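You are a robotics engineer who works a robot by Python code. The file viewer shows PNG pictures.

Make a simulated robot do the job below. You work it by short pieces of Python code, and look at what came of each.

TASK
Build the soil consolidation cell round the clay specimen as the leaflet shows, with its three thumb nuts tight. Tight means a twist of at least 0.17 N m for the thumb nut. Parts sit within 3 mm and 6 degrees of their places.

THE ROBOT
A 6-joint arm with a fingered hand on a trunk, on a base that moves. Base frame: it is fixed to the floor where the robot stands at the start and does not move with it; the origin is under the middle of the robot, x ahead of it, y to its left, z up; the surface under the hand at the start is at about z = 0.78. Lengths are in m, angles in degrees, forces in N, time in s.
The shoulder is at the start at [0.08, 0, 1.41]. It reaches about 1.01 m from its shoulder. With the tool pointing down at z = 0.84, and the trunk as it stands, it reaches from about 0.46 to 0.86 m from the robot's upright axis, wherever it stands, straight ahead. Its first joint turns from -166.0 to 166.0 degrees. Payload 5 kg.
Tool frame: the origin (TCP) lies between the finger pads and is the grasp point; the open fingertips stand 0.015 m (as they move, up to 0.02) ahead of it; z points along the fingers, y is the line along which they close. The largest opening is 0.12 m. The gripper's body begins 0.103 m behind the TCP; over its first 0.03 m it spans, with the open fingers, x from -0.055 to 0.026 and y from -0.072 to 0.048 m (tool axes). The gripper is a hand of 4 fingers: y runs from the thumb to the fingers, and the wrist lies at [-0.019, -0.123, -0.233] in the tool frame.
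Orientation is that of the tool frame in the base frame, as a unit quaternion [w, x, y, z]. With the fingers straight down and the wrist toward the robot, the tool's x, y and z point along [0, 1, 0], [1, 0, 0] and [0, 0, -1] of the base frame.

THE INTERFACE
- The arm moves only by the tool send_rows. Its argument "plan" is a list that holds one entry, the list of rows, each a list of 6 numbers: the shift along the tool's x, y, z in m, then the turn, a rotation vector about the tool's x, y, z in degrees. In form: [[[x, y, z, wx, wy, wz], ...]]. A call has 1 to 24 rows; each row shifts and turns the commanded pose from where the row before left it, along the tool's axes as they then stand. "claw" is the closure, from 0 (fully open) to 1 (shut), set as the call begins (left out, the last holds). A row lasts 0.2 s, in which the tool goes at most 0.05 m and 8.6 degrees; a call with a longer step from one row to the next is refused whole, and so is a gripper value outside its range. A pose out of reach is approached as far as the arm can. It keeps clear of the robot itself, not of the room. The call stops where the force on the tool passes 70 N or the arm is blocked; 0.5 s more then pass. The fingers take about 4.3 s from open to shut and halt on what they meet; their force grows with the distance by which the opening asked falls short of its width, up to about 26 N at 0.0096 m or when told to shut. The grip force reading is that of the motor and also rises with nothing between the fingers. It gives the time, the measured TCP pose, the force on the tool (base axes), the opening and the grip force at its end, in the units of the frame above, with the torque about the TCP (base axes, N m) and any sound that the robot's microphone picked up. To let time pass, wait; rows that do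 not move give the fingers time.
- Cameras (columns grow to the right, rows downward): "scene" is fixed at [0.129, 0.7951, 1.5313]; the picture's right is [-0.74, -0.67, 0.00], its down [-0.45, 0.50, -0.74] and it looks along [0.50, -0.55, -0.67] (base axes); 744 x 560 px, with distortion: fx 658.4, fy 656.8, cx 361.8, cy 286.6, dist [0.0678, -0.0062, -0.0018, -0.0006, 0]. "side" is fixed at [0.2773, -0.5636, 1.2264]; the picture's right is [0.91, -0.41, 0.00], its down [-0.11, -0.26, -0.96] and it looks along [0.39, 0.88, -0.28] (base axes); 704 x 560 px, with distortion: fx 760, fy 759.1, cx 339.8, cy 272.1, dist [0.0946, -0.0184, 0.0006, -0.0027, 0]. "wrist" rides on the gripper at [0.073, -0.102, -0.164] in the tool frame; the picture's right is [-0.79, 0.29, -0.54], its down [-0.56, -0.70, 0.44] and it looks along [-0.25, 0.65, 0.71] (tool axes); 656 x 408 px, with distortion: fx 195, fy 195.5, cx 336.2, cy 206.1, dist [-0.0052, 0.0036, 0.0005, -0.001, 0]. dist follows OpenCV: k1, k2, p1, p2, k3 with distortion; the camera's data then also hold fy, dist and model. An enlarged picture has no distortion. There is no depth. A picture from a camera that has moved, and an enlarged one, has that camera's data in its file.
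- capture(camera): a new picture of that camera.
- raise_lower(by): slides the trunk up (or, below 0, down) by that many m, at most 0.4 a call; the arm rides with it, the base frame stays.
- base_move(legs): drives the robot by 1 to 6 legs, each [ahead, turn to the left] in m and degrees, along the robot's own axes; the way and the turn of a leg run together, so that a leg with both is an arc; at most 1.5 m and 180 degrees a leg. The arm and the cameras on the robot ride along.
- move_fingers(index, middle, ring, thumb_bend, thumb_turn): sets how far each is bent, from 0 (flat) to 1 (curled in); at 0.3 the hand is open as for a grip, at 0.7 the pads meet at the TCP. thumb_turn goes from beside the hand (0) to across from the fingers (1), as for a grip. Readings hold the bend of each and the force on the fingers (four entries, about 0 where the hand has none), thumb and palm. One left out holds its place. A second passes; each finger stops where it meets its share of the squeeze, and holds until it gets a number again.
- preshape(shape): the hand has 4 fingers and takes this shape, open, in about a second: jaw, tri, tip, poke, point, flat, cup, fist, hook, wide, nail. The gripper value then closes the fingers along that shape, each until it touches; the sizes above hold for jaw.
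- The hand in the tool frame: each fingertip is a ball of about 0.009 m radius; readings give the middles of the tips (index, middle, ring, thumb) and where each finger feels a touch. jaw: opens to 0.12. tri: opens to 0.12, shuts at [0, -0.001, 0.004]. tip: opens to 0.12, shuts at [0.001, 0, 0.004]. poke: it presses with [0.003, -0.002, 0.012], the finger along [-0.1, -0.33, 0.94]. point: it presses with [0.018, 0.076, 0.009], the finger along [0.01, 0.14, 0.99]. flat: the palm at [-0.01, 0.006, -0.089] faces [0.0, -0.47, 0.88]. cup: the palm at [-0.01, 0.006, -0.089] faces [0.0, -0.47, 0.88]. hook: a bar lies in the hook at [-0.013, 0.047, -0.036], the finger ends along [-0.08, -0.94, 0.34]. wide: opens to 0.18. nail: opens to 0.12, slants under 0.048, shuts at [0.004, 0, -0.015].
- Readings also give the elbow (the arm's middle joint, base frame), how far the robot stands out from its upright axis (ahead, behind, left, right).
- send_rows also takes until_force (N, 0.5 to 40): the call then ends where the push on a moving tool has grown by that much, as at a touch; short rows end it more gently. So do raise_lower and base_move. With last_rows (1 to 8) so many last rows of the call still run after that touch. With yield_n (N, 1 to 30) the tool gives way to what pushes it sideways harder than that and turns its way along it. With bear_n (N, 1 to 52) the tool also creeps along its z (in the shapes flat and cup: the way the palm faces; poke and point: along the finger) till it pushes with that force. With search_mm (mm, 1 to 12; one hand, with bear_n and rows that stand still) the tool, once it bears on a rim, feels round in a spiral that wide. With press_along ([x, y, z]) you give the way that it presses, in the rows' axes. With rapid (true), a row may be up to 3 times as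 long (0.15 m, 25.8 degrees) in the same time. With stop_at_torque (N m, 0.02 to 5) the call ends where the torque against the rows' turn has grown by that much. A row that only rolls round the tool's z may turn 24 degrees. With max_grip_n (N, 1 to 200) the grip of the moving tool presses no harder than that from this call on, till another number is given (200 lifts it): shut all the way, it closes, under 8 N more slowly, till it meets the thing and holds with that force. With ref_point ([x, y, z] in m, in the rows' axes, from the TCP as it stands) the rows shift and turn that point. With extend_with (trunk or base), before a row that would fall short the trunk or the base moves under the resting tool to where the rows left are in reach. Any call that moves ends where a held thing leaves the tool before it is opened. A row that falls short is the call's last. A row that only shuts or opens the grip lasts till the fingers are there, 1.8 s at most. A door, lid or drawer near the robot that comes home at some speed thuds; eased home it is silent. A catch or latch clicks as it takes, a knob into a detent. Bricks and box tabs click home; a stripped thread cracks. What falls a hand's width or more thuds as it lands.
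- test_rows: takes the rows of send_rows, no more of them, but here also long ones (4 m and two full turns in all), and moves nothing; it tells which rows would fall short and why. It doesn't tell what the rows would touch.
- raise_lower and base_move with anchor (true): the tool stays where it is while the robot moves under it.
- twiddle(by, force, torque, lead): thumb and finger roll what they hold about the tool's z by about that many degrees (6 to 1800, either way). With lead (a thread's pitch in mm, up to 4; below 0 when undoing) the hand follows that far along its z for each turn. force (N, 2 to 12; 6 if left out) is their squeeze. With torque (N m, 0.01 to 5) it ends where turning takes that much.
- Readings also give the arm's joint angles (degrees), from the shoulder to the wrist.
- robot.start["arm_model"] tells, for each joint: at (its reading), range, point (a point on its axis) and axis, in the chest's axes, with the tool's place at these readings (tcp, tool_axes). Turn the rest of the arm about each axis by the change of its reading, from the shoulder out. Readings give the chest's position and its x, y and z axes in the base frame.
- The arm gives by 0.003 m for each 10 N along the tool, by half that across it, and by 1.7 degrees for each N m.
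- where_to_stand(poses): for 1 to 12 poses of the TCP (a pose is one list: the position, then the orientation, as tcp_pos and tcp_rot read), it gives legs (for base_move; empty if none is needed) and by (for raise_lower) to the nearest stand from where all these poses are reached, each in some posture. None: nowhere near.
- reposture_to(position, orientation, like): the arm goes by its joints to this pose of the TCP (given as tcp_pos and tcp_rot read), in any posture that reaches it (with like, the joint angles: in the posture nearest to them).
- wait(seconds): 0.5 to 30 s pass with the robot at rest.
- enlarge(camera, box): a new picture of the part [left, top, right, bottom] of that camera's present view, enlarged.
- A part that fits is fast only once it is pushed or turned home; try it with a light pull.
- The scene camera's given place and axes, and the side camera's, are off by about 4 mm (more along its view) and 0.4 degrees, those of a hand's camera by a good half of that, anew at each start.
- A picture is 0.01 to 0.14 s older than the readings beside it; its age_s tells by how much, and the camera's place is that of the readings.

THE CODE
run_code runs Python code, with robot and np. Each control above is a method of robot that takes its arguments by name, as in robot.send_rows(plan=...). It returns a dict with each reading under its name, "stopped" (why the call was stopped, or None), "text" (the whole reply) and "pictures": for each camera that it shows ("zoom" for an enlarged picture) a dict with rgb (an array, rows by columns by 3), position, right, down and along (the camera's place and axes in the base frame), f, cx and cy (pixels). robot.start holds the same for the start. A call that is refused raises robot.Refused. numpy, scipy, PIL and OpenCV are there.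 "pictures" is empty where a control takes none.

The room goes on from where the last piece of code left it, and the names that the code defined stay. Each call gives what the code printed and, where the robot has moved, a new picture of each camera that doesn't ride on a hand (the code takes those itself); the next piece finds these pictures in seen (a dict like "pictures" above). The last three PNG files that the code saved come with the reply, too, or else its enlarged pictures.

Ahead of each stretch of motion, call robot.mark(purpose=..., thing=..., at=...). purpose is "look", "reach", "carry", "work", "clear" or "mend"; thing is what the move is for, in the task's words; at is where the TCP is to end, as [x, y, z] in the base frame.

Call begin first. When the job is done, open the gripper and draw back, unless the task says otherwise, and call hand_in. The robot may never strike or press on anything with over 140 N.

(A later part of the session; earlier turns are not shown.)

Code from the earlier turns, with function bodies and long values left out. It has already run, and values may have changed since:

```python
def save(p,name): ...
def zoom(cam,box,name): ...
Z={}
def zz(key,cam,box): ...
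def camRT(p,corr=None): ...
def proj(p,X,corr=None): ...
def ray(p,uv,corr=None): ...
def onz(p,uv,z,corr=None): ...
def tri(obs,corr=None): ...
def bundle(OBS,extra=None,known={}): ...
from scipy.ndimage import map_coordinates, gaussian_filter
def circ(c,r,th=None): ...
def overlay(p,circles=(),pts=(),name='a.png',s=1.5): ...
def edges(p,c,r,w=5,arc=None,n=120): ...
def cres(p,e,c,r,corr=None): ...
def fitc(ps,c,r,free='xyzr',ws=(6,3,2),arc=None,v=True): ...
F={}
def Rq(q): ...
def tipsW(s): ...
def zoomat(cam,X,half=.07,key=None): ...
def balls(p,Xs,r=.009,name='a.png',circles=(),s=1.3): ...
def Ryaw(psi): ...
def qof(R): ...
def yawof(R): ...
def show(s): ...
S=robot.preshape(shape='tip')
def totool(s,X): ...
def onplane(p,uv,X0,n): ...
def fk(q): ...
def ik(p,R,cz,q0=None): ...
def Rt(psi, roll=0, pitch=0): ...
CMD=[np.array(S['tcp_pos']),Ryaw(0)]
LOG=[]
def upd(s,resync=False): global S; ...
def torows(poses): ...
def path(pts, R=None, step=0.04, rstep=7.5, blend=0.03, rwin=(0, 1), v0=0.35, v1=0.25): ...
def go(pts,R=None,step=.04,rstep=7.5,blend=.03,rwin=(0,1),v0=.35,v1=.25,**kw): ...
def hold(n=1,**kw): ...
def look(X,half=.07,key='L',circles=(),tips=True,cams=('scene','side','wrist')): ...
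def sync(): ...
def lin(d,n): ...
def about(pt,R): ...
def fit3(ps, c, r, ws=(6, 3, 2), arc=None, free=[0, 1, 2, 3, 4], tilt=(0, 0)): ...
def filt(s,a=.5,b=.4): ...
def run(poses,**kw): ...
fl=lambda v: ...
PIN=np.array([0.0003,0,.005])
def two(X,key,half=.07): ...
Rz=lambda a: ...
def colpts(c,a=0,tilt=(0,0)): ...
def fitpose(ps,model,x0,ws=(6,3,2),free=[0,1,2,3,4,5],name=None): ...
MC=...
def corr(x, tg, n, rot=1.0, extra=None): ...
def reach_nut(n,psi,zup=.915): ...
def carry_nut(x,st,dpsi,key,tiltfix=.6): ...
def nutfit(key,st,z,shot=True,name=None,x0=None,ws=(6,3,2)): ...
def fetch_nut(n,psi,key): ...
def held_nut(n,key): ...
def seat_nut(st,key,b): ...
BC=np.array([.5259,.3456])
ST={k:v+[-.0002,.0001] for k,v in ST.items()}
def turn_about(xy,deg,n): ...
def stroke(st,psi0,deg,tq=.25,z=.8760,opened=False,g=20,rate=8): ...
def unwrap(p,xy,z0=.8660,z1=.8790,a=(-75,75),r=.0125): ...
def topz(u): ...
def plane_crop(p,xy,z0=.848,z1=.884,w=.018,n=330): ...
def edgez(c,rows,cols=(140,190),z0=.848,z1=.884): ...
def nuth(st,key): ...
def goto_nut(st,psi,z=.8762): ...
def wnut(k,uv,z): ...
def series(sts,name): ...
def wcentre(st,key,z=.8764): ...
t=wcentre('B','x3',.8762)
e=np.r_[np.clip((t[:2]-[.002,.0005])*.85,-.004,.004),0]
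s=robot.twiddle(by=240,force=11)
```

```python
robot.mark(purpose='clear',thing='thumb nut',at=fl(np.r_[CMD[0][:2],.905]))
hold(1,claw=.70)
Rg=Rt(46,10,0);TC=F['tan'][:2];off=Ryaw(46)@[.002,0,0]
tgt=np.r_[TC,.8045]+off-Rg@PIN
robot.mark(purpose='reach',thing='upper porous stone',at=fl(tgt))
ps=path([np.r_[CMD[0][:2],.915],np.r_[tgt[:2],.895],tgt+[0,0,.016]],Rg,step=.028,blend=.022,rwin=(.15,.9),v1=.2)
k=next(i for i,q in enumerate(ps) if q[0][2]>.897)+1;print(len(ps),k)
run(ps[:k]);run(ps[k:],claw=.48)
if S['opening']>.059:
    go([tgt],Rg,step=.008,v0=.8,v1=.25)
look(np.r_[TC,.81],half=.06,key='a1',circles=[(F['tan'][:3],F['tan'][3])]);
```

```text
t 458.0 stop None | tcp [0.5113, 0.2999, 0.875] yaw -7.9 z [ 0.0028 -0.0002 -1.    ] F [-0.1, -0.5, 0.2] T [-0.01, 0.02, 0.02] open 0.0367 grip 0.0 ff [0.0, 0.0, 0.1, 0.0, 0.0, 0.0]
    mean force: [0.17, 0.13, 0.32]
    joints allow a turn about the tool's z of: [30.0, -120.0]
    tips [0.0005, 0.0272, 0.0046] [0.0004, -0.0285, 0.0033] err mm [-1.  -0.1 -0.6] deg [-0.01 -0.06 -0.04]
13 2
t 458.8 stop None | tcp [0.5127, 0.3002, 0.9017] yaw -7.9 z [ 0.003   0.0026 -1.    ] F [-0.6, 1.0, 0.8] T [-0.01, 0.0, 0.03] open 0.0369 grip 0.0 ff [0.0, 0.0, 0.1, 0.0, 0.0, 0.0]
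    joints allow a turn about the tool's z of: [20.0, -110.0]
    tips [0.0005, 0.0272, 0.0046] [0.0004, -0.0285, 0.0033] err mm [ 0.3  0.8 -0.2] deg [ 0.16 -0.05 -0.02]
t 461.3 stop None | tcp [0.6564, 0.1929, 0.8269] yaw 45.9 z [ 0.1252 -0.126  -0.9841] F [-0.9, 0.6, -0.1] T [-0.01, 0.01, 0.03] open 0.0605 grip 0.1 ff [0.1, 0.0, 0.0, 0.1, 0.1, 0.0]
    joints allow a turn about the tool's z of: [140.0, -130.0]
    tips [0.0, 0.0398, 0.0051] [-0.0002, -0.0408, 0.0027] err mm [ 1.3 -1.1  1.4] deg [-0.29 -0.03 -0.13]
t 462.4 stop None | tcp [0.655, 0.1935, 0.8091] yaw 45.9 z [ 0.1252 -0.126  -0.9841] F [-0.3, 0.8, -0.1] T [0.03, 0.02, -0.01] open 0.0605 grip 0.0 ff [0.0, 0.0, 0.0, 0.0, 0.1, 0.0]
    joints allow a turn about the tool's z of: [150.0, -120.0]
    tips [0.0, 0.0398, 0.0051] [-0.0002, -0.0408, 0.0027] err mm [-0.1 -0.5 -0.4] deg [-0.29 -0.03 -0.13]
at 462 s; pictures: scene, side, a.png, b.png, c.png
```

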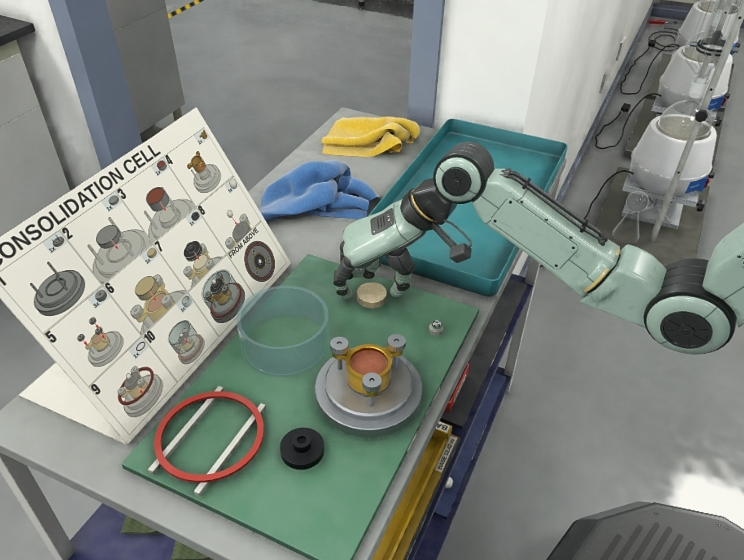

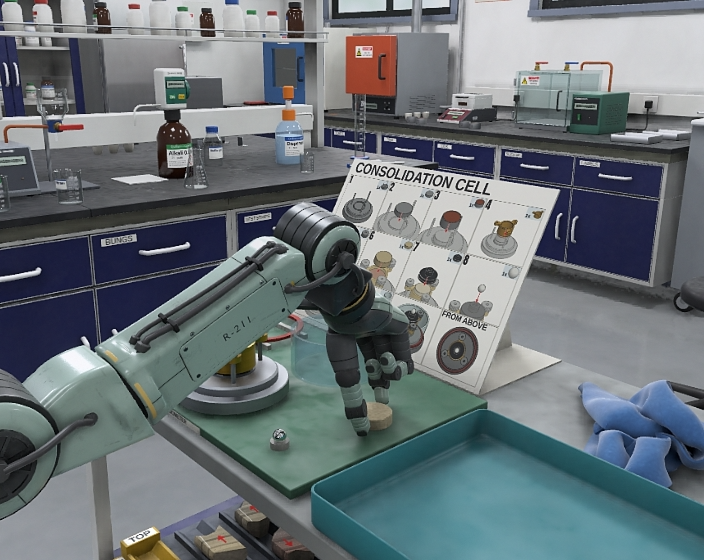

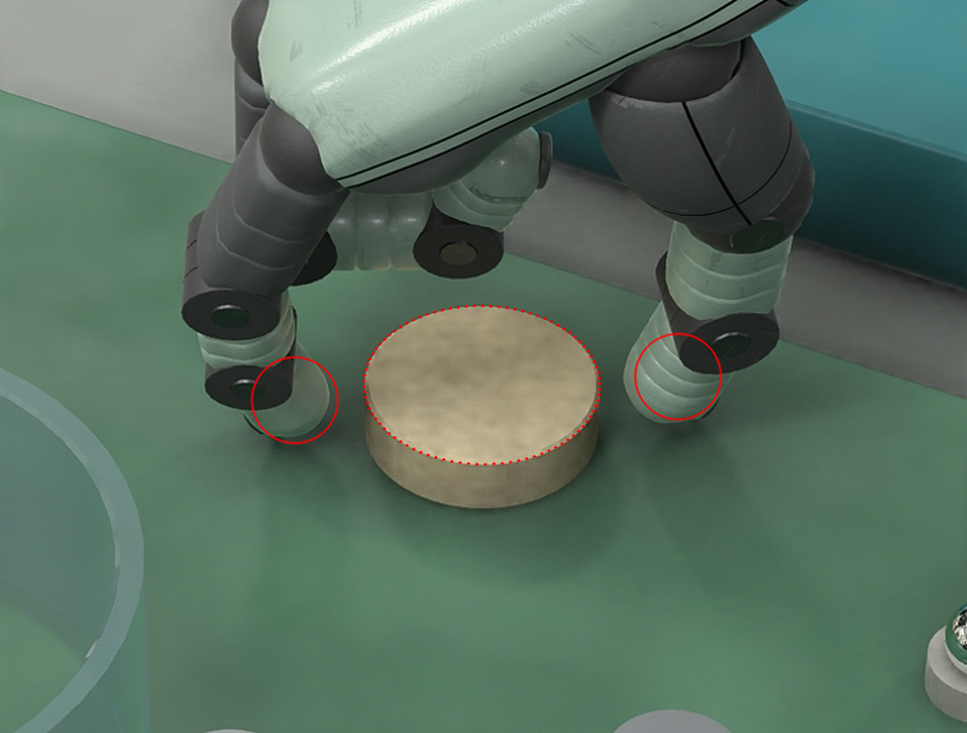

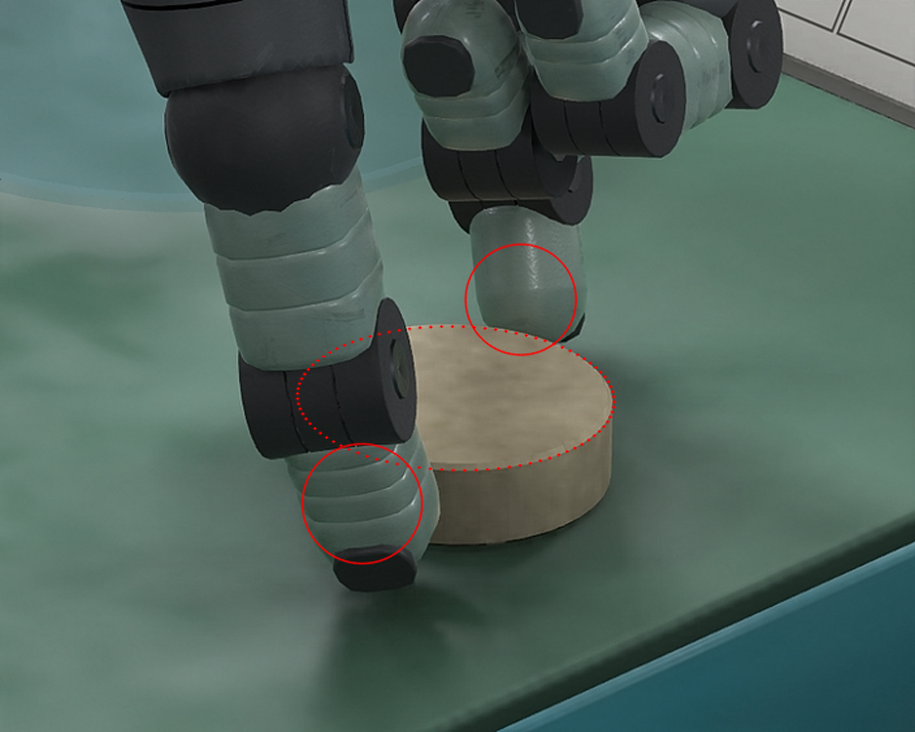

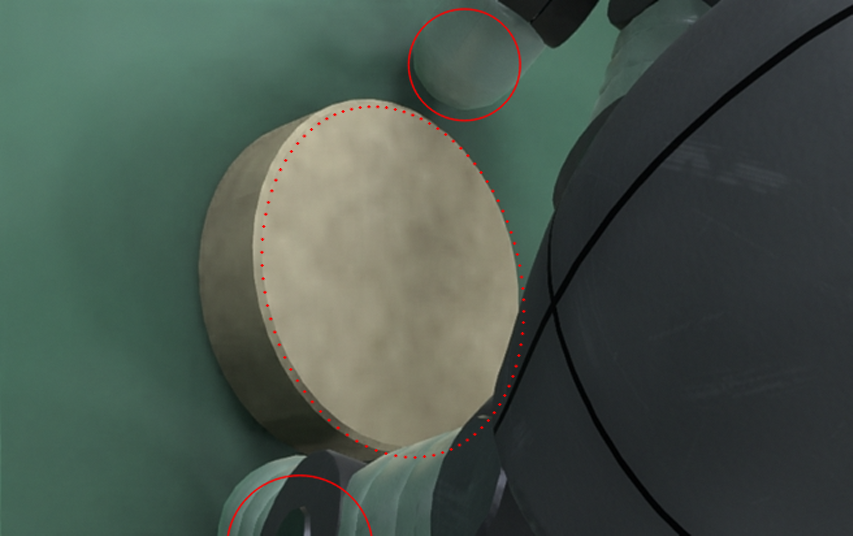

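```python
run(lin(Ryaw(46)@[.0014,-.0006,0],1))
hold(1,claw=1,max_grip_n=10)
x=fit3(two(np.r_[TC,.81],'a2',.06),F['tan'][:3],.0248,ws=(9,4,2));print(totool(S,x[:3]))
KC=np.array([.5263,.3455])
if min(S['finger forces'][0],S['finger forces'][4])>4:
    end=CMD[0]+np.r_[KC,.8935]-x[:3]
    robot.mark(purpose='carry',thing='upper porous stone',at=fl(end-[0,0,.022]))
    go([np.r_[CMD[0][:2],.922],np.r_[end[:2],.925],end],step=.028,blend=.025,v0=.15,v1=.15)
    look(np.r_[KC,.88],half=.06,key='a3',circles=[(np.r_[KC,.8935],.0248),(np.r_[KC,.8615],.0252)]);
    x=fit3(['a3scene','a3side'],np.r_[KC,.8935],.0248,ws=(12,5,3,2));print(totool(S,x[:3]))
    T=tipsW(S);print([np.linalg.norm(T[i][:2]+KC-x[:2]-ST[k]) for i,k in ((0,'A'),(3,'B'))])
```

```text
t 463.2 stop None | tcp [0.6534, 0.194, 0.8105] yaw 45.9 z [ 0.1219 -0.1181 -0.9855] F [0.5, 0.4, -1.1] T [0.03, 0.04, -0.04] open 0.0605 grip 0.1 ff [0.0, 0.1, 0.0, 0.1, 0.0, 0.0]
    joints allow a turn about the tool's z of: [140.0, -120.0]
    tips [0.0, 0.0398, 0.0051] [-0.0002, -0.0408, 0.0027] err mm [-0.2 -0.3  1.2] deg [ 0.27  0.18 -0.02]
t 464.9 stop None | tcp [0.6534, 0.194, 0.8107] yaw 45.9 z [ 0.1201 -0.1174 -0.9858] F [1.2, -0.2, 0.8] T [-0.03, 0.0, 0.0] open 0.0437 grip 10.1 ff [9.7, 0.1, 0.0, 0.1, 9.3, 0.0]
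    mean force: [0.23, 0.03, 0.1]
    touch: [[0.0009, 0.0233, 0.0044], -, -, [-0.0003, -0.0245, 0.0051]]
    joints allow a turn about the tool's z of: [140.0, -120.0]
    tips [0.0003, 0.0298, 0.0052] [0.0003, -0.0321, 0.0024] err mm [-0.1 -0.1  0.8] deg [ 0.21  0.21 -0.02]
[0.6561 0.1923 0.8056] tilt [ 0.8  -0.44] r 0.0248 n 175 inl 0.89
[-0.0022  0.0007  0.0056]
t 468.3 stop None | tcp [0.522, 0.3471, 0.8955] yaw 45.9 z [ 0.1201 -0.1174 -0.9858] F [0.6, 1.0, -1.0] T [-0.03, -0.02, 0.04] open 0.0416 grip 9.9 ff [9.0, 0.0, 0.1, 0.0, 8.6, 0.0]
    touch: [[0.0005, 0.0225, 0.0044], -, -, [-0.0008, -0.025, 0.0046]]
    joints allow a turn about the tool's z of: [80.0, -70.0]
    tips [0.0001, 0.0285, 0.0045] [-0.0008, -0.0324, 0.0041] err mm [-1.7 -0.1 -2.7] deg [ 0.12  0.13 -0.01]
[0.525  0.3457 0.8931] tilt [ 0.89 -0.5 ] r 0.0248 n 172 inl 0.94
[-0.0027  0.0011  0.0029]
[np.float64(0.02688480967099917), np.float64(0.024715816104137884)]
at 468 s; pictures: scene, side, a.png, b.png, c.png
```

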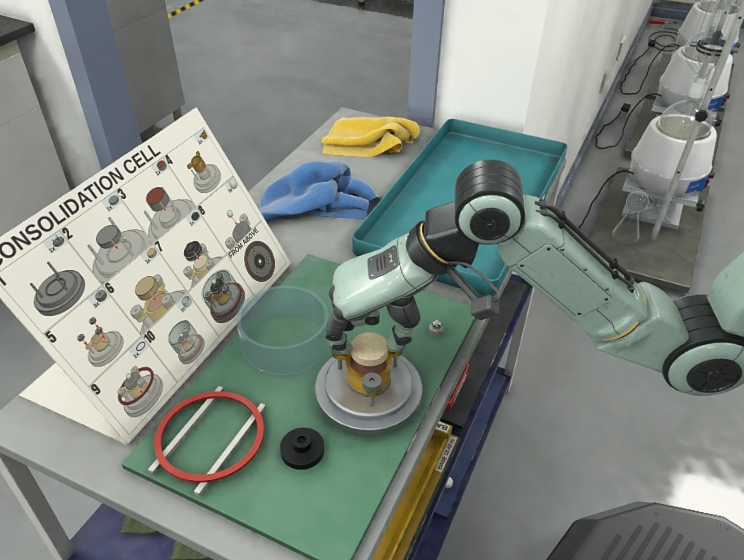

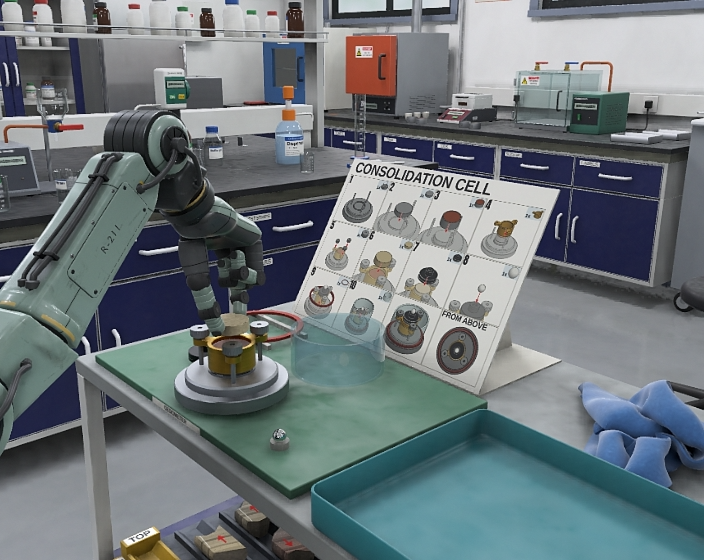

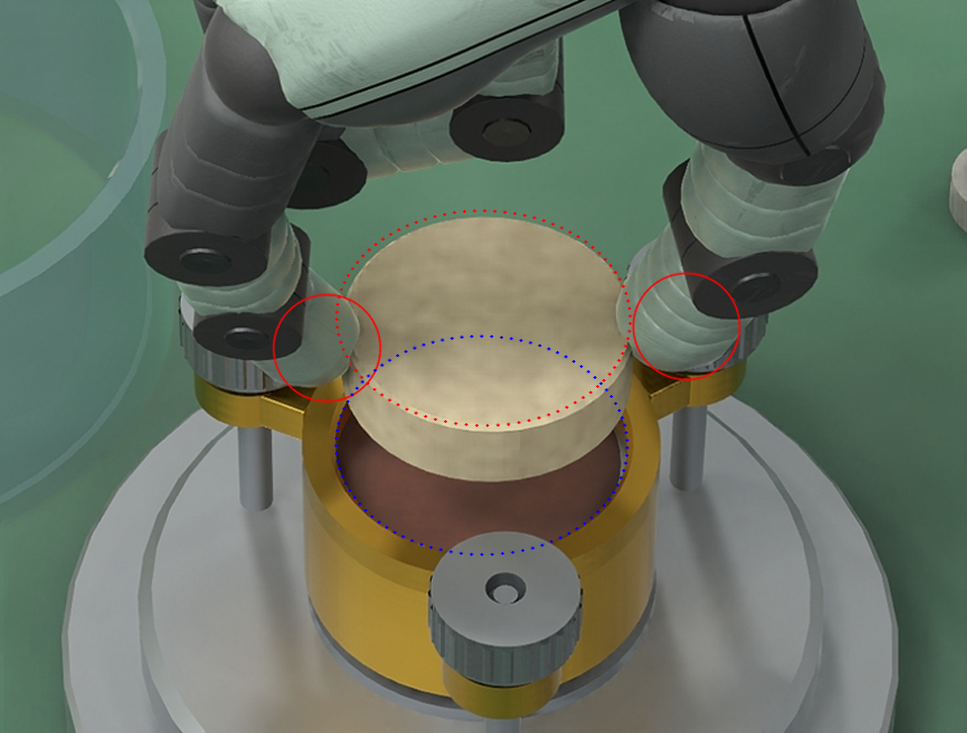

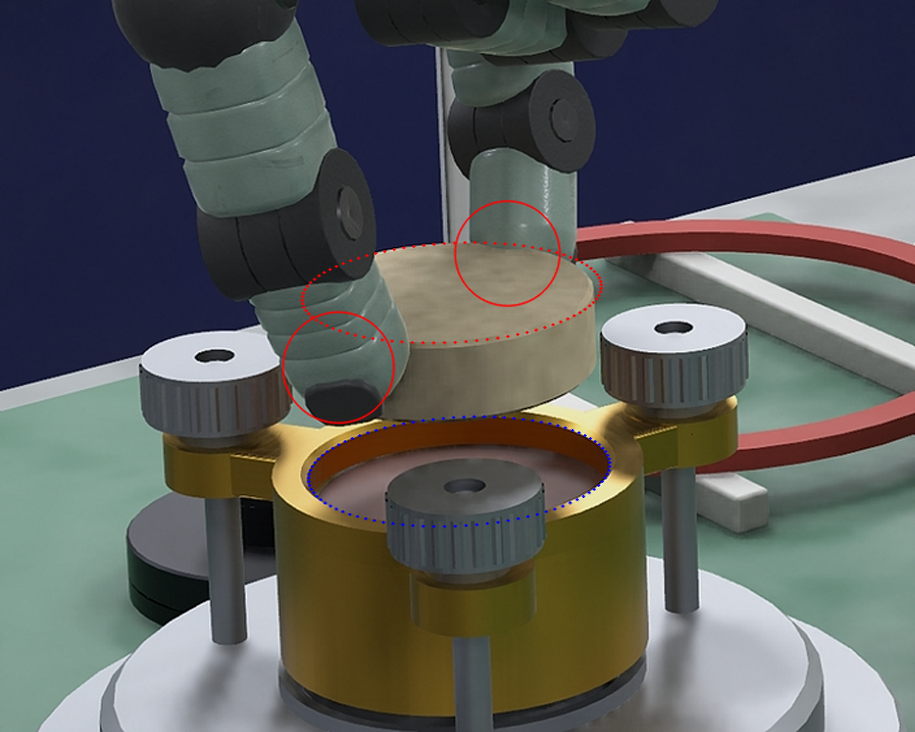

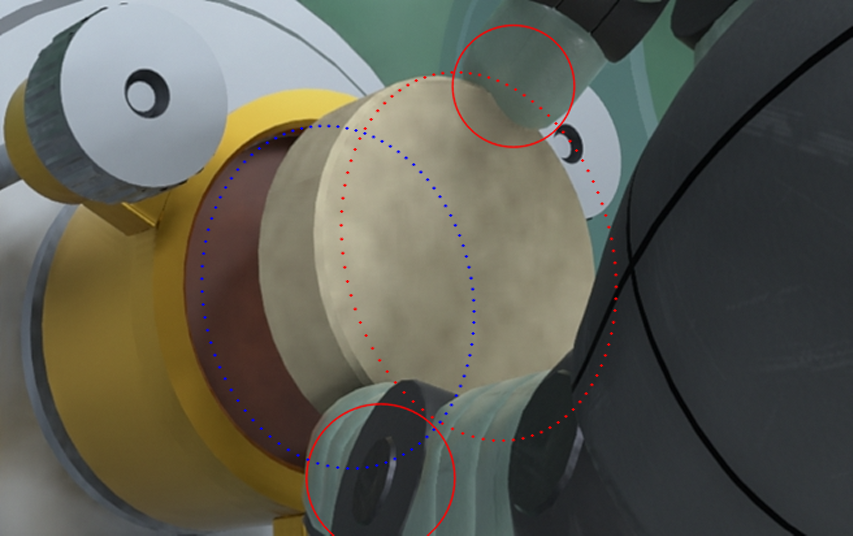

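```python
xx=np.r_[x[:5],np.radians(3)]
run(corr(xx,np.r_[KC,x[2]-.004],2,extra=(-.0118,4)),until_force=3)
x=fit3(two(np.r_[KC,.87],'a4',.06),np.r_[KC,.8773],.0248,ws=(10,4,2))
if np.linalg.norm(KC-x[:2])>.0006:
    run(lin(np.r_[(KC-x[:2])*.8,min(0,.8763-x[2])],2))
    x=fit3(two(np.r_[KC,.87],'a4',.06),np.r_[KC,.8763],.0248,ws=(8,4,2))
overlay(Z['a4scene'],[(x[:3],.0248),(np.r_[KC,.8623],.0311)],name='a.png');overlay(Z['a4side'],[(x[:3],.0248),(np.r_[KC,.8623],.0311)],name='b.png')
```

```text
t 469.8 stop None | tcp [0.5253, 0.3467, 0.8802] yaw 42.8 z [ 0.1064 -0.1398 -0.9844] F [0.5, 0.3, -0.7] T [0.01, -0.02, 0.02] open 0.0416 grip 10.1 ff [9.1, 0.1, 0.0, 0.0, 8.7, 0.0]
    touch: [[-0.0005, 0.0236, 0.0057], -, -, [-0.0017, -0.025, 0.0048]]
    joints allow a turn about the tool's z of: [80.0, -70.0]
    tips [0.0001, 0.0285, 0.0045] [-0.0008, -0.0324, 0.0041] err mm [ 1.  -0.4 -0.9] deg [ 0.02 -0.03 -0.12]
[0.5282 0.3449 0.8765] tilt [-0.04 -0.18] r 0.0248 n 166 inl 0.87
t 470.3 stop None | tcp [0.5254, 0.3467, 0.8806] yaw 42.8 z [ 0.1072 -0.138  -0.9846] F [-0.3, -0.5, -0.5] T [0.01, 0.01, -0.04] open 0.0416 grip 10.1 ff [9.0, 0.1, 0.1, 0.0, 8.6, 0.1]
    touch: [[-0.0001, 0.0229, 0.0052], -, -, [-0.0012, -0.0258, 0.0047]]
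    joints allow a turn about the tool's z of: [80.0, -70.0]
    tips [0.0001, 0.0285, 0.0045] [-0.0008, -0.0324, 0.0041] err mm [ 2.2 -0.7  0.2] deg [ 0.12 -0.07 -0.06]
[0.5282 0.3453 0.8768] tilt [ 0.1  -0.14] r 0.0248 n 176 inl 0.89
at 470 s; pictures: scene, side, a.png, b.png
```

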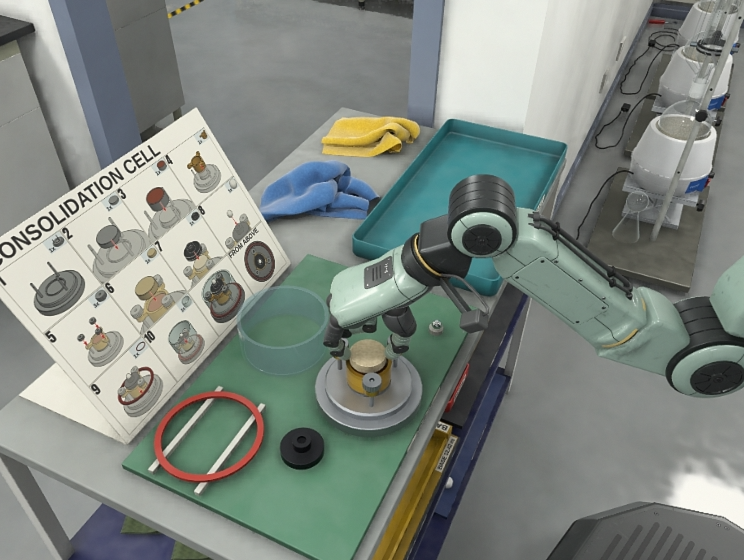

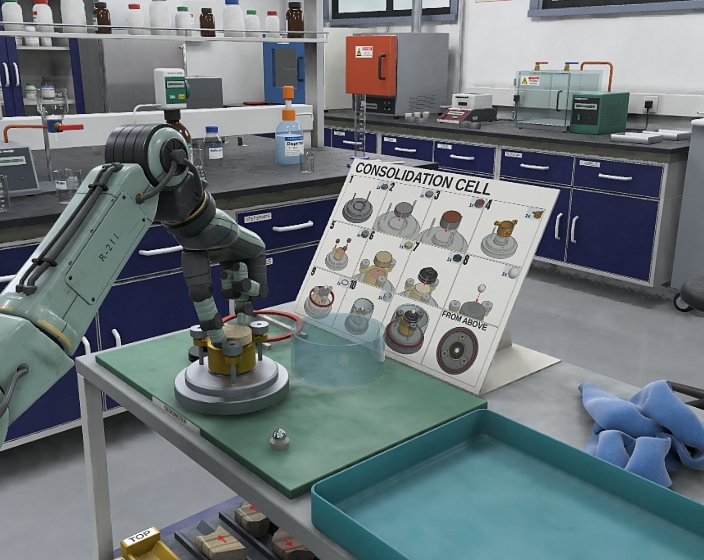

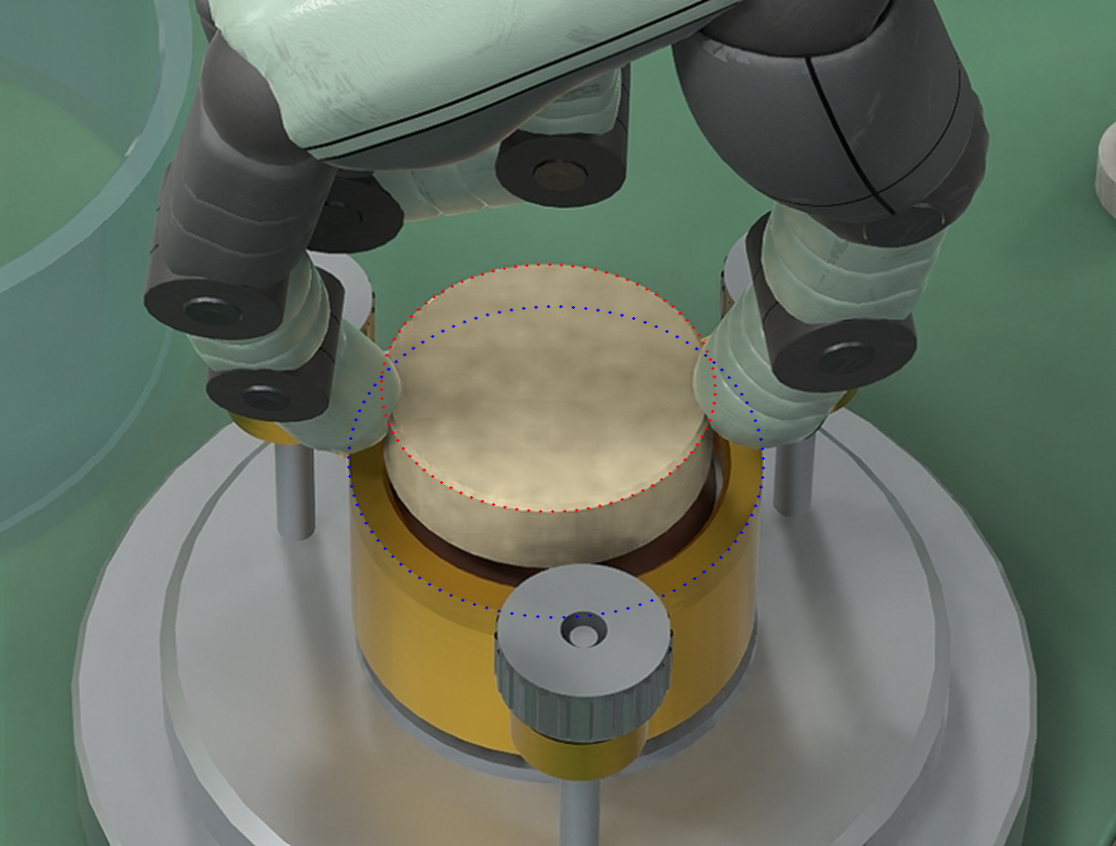

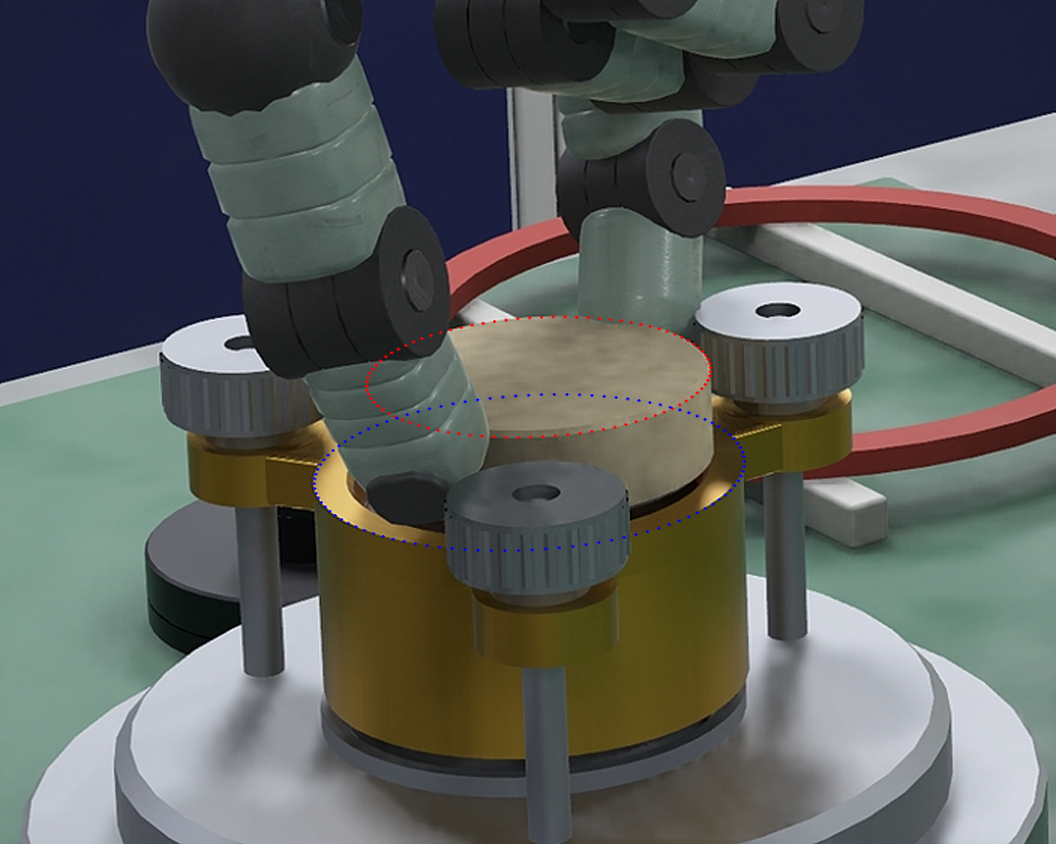

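```python
run(lin([-.0014,.0001,-.0004],2))
x=fit3(two(np.r_[KC,.87],'a4',.06),np.r_[KC,.8763],.0248,ws=(8,4,2))
if np.linalg.norm(KC-x[:2])<.0009:
    e=np.r_[(KC-x[:2])*.7,-.0005]
    run(lin(e,1)+[(p+e,R) for p,R in lin([0,0,-.0065],8)],until_force=2.5)
    x=fit3(two(np.r_[KC,.87],'a4',.06),np.r_[KC,S['tcp_pos'][2]-.0037],.0248,ws=(10,4,2))
overlay(Z['a4scene'],[(x[:3],.0248),(np.r_[KC,.8623],.0311)],name='a.png');overlay(Z['a4side'],[(x[:3],.0248),(np.r_[KC,.8623],.0311)],name='b.png')
```

```text
t 470.9 stop None | tcp [0.5246, 0.3472, 0.8799] yaw 42.8 z [ 0.1072 -0.138  -0.9846] F [0.3, 0.2, -1.4] T [0.01, 0.03, -0.02] open 0.0416 grip 9.9 ff [9.0, 0.0, 0.0, 0.0, 8.6, 0.1]
    touch: [[-0.0001, 0.0231, 0.005], -, -, [-0.0007, -0.0257, 0.0055]]
    joints allow a turn about the tool's z of: [80.0, -70.0]
    tips [0.0001, 0.0285, 0.0045] [-0.0008, -0.0324, 0.0041] err mm [ 1.7  0.1 -0.2] deg [ 0.07 -0.04 -0.04]
[0.5261 0.3457 0.8764] tilt [ 0.14 -0.21] r 0.0248 n 174 inl 0.84
t 473.3 stop stopped in row 9: the force on the tool changed by as much as was asked; the commanded pose now lies on the row's line, as far along as the tool got | tcp [0.5229, 0.3476, 0.8769] yaw 42.8 z [ 0.1062 -0.1354 -0.9851] F [0.2, -0.2, 1.8] T [0.02, -0.07, 0.04] open 0.0413 grip 9.9 ff [10.5, 0.0, 0.0, 0.0, 8.6, 0.0]
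    touch: [[0.0004, 0.0246, 0.0056], -, -, [-0.0012, -0.0249, 0.0039]]
    joints allow a turn about the tool's z of: [80.0, -70.0]
    stopped in row 9: the force on the tool changed by as much as was asked; the commanded pose now lies on the row's line, as far along as the tool got
    tips [0.0001, 0.0297, 0.0048] [-0.0008, -0.0324, 0.0041] err mm [0. 0. 0.] deg [ 0.19  0.04 -0.02]
[0.5255 0.3451 0.8713] tilt [ 0.09 -0.24] r 0.0248 n 163 inl 0.85
at 473 s; pictures: scene, side, a.png, b.png
```

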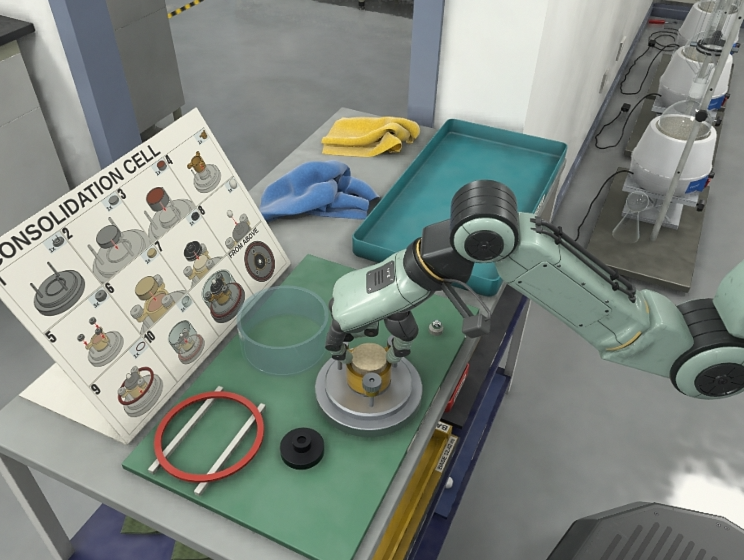

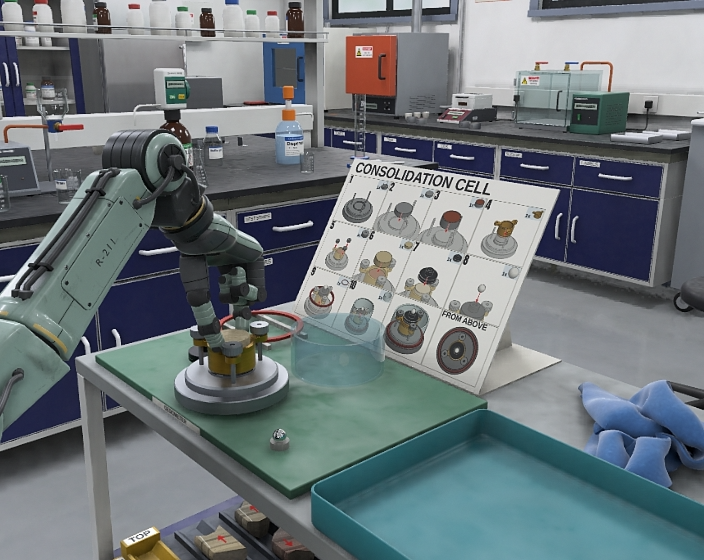

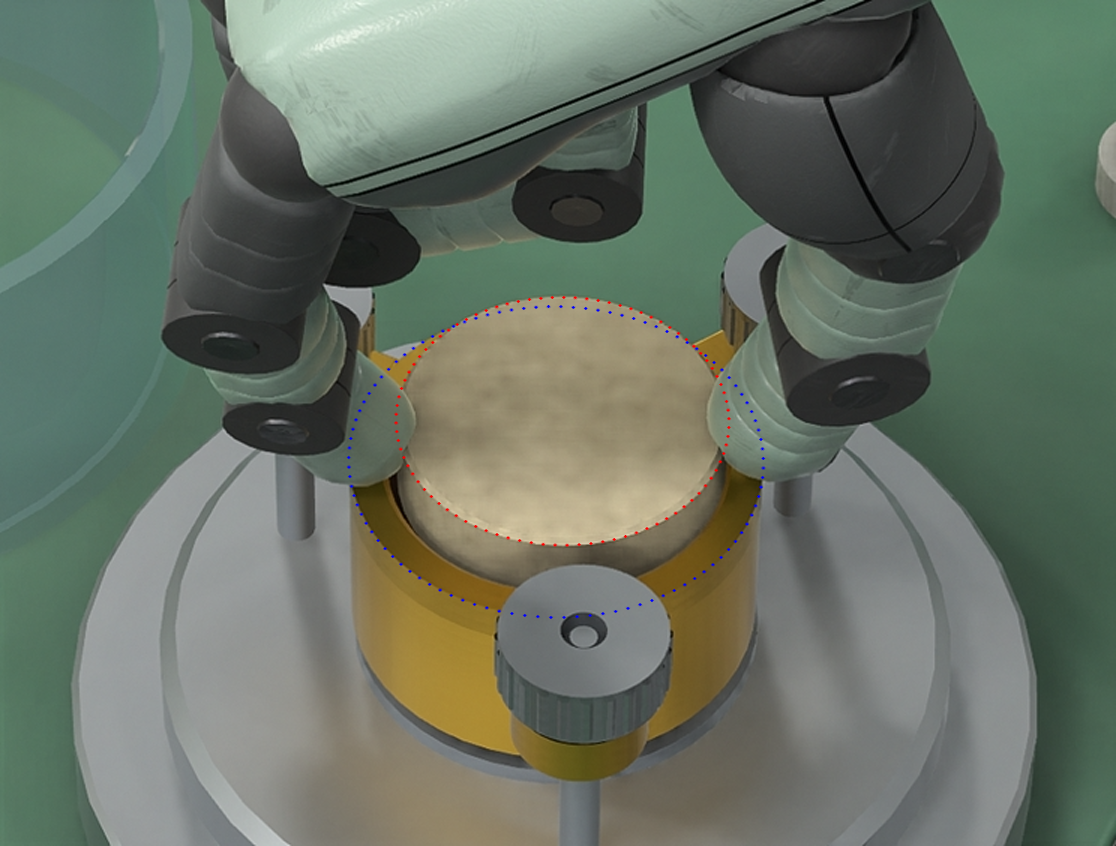

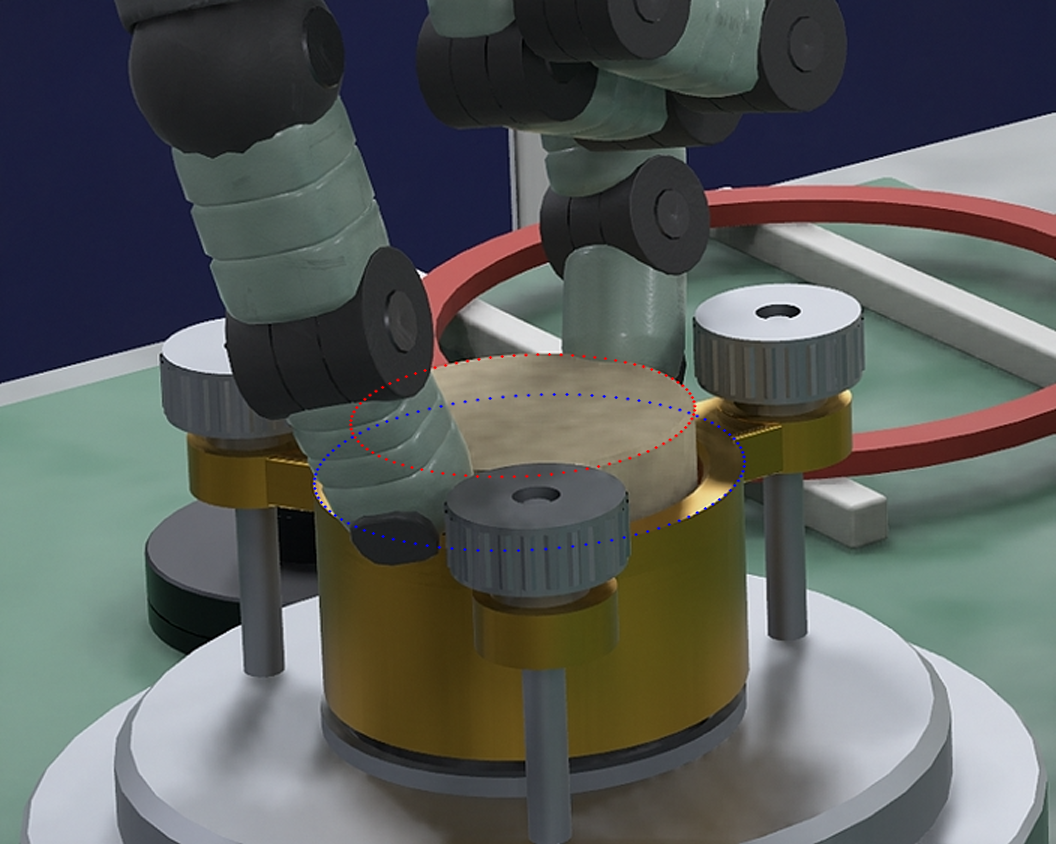

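```python
robot.mark(purpose='clear',thing='upper porous stone',at=fl(np.r_[CMD[0][:2],.915]))
run(lin([0,0,.0005],1)*4,claw=.51)
if S['opening']<.055: hold(1)
Rg=Rt(46,0,-2);PC=F['captop'][:2]
tgt=np.r_[PC,.8215]-Rg@[.0,.001,0]
robot.mark(purpose='reach',thing='loading cap',at=fl(tgt))
ps=path([np.r_[CMD[0][:2],.92],np.r_[tgt[:2],.905],tgt+[0,0,.014]],Rg,step=.026,blend=.022,rwin=(.15,.9),v1=.2)
k=next(i for i,q in enumerate(ps) if q[0][2]>.897)+1;print(len(ps),k)
if S['opening']>.054:
    run(ps[:k]);run(ps[k:],claw=.70)
look(np.r_[PC,.82],half=.06,key='b1',circles=[(F['captop'][:3],F['captop'][3])]);
x=fit3(two(np.r_[KC,.87],'a5',.06),np.r_[KC,.8695],.0248,ws=(10,4,2));save(Z['a5side'],'c.png')
```

```text
t 475.3 stop None | tcp [0.5228, 0.3469, 0.876] yaw 42.8 z [ 0.1054 -0.1373 -0.9849] F [0.0, -1.7, 0.0] T [0.01, -0.01, 0.02] open 0.0587 grip 0.1 ff [0.1, 0.1, 0.1, 0.0, 0.0, 0.1]
    mean force: [0.22, -0.19, 0.07]
    joints allow a turn about the tool's z of: [80.0, -70.0]
    tips [0.0001, 0.0381, 0.0044] [0.0001, -0.0401, 0.0034] err mm [-0.1 -0.7 -1.4] deg [ 0.01  0.07 -0.02]
12 2
t 476.1 stop None | tcp [0.5229, 0.347, 0.9011] yaw 42.8 z [ 0.1054 -0.1373 -0.9849] F [0.4, -1.6, 0.6] T [-0.01, -0.01, 0.0] open 0.0591 grip 0.1 ff [0.0, 0.0, 0.0, 0.1, 0.0, 0.1]
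    joints allow a turn about the tool's z of: [80.0, -70.0]
    tips [-0.0003, 0.0391, 0.0051] [0.0001, -0.0401, 0.0034] err mm [ 0.  -0.3  0.3] deg [ 0.01  0.04 -0.01]
t 478.6 stop None | tcp [0.5258, 0.4739, 0.8346] yaw 46.1 z [ 0.0283  0.0166 -0.9995] F [-0.5, -0.4, 0.3] T [0.01, 0.03, 0.01] open 0.035 grip 0.0 ff [0.0, 0.1, 0.0, 0.0, 0.1, 0.0]
    joints allow a turn about the tool's z of: [120.0, -110.0]
    tips [0.0002, 0.0273, 0.0049] [0.0004, -0.0276, 0.0035] err mm [-0.   0.7 -0.9] deg [-0.49 -0.23  0.05]
[0.5256 0.345  0.8698] tilt [ 0.76 -0.19] r 0.0248 n 150 inl 0.87
at 479 s; pictures: scene, side, a.png, b.png, c.png
```

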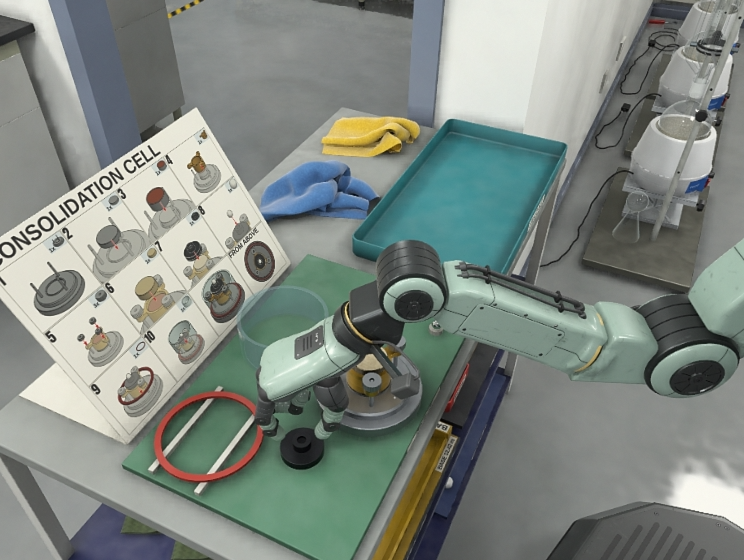

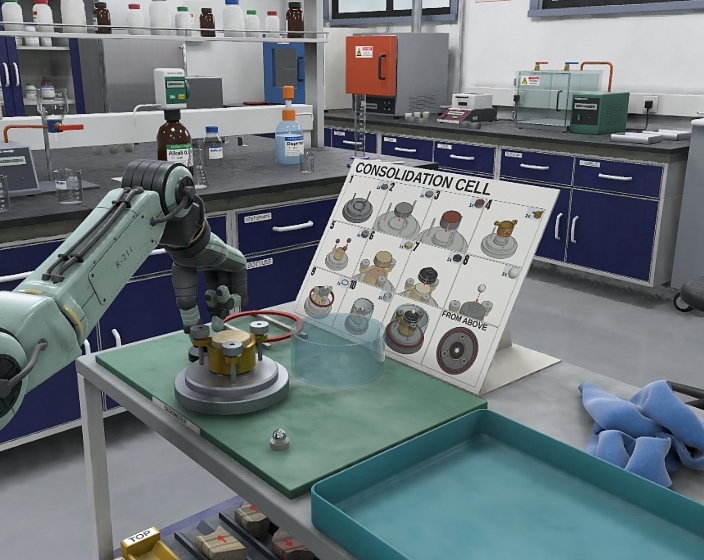

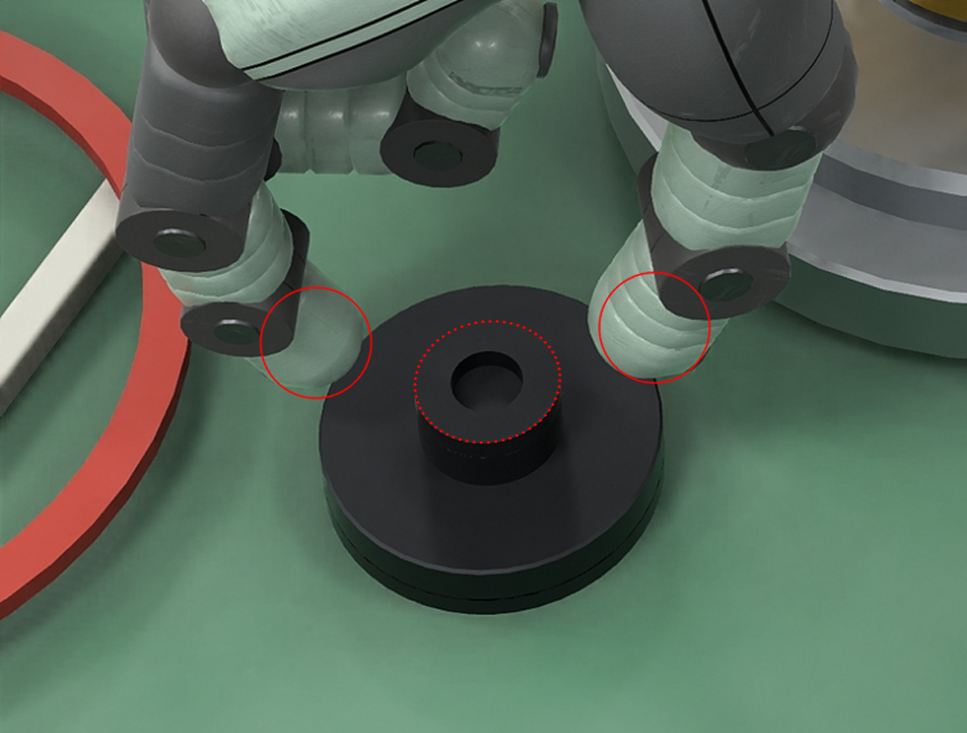

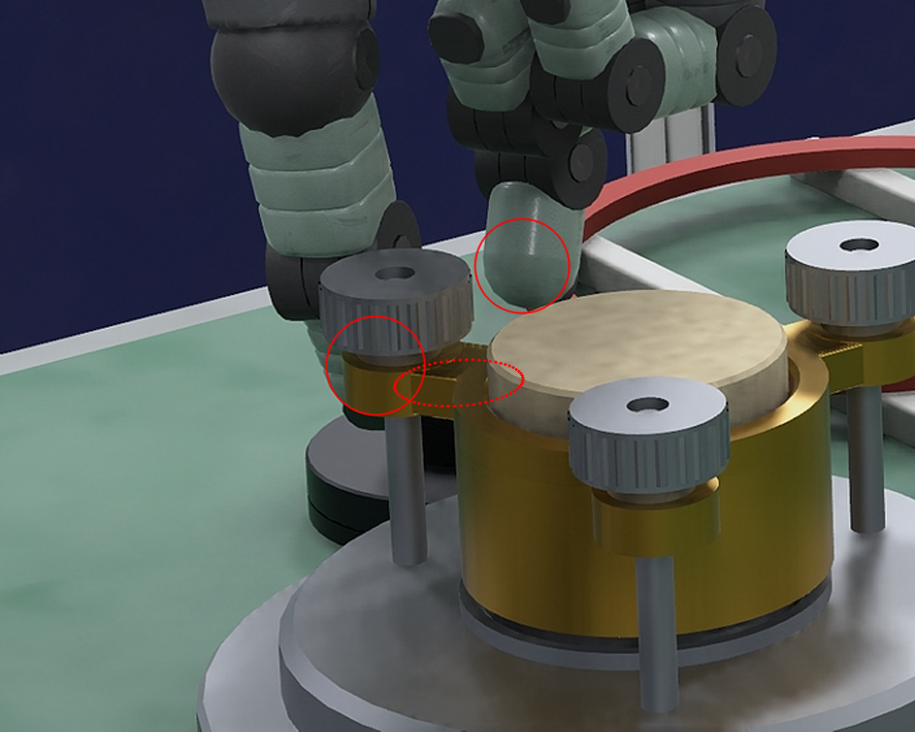

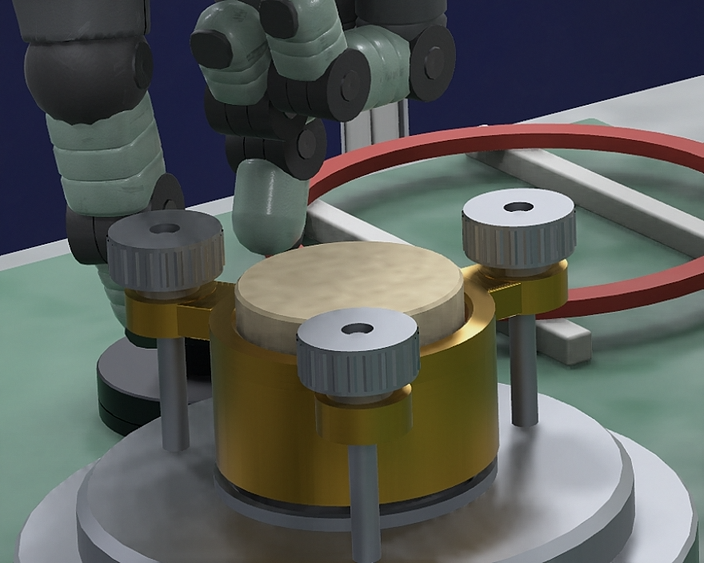

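```python
SC=x[:2].copy()
e=np.r_[(Ryaw(46)@[.0003,-.0013,0])[:2],-.011]
run(lin(e,3)+[(p+e,R) for p,R in lin([0,0,-.0048],6)],until_force=1.5)
run(lin([0,0,.0005 if max(S['finger forces'])>.4 else 0],1))
hold(1,claw=1,max_grip_n=12)
look(np.r_[PC,.82],half=.06,key='b2',circles=[(F['captop'][:3],F['captop'][3]),(F['capdisc'][:3],F['capdisc'][3])],tips=False);
```

```text
t 480.5 stop None | tcp [0.5247, 0.4714, 0.8183] yaw 46.2 z [ 0.0275  0.0148 -0.9995] F [0.7, 0.0, 0.0] T [-0.01, 0.0, 0.0] open 0.035 grip 0.0 ff [0.1, 0.0, 0.0, 0.0, 0.0, 0.1]
    joints allow a turn about the tool's z of: [120.0, -100.0]
    tips [0.0002, 0.0273, 0.0049] [0.0004, -0.0276, 0.0035] err mm [ 0.  -1.4 -0.9] deg [-0.4  -0.1   0.18]
t 480.8 stop None | tcp [0.5247, 0.4714, 0.8184] yaw 46.1 z [ 0.0275  0.0148 -0.9995] F [0.6, -0.3, 0.6] T [0.0, 0.01, -0.02] open 0.035 grip 0.1 ff [0.0, 0.0, 0.0, 0.1, 0.1, 0.0]
    mean force: [0.08, 0.04, -0.02]
    joints allow a turn about the tool's z of: [120.0, -100.0]
    tips [0.0002, 0.0273, 0.0049] [0.0004, -0.0276, 0.0035] err mm [ 0.  -0.7 -0.4] deg [-0.24 -0.06 -0.04]
t 482.1 stop None | tcp [0.5246, 0.4713, 0.8188] yaw 46.1 z [ 0.0275  0.0148 -0.9995] F [-1.1, -0.6, 0.6] T [-0.03, 0.02, -0.02] open 0.0252 grip 8.9 ff [3.3, 0.0, 0.1, 0.1, 4.4, 0.0]
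    mean force: [-0.29, -0.17, 0.42]
    touch: [[0.0021, 0.0104, 0.004], -, -, [0.0015, -0.0156, 0.005]]
    joints allow a turn about the tool's z of: [120.0, -100.0]
    tips [0.002, 0.0172, 0.0037] [0.0007, -0.0208, 0.0032] err mm [-0.1 -0.5  0.2] deg [-0.14 -0.03 -0.03]
at 482 s; pictures: scene, side, a.png, b.png, c.png
```

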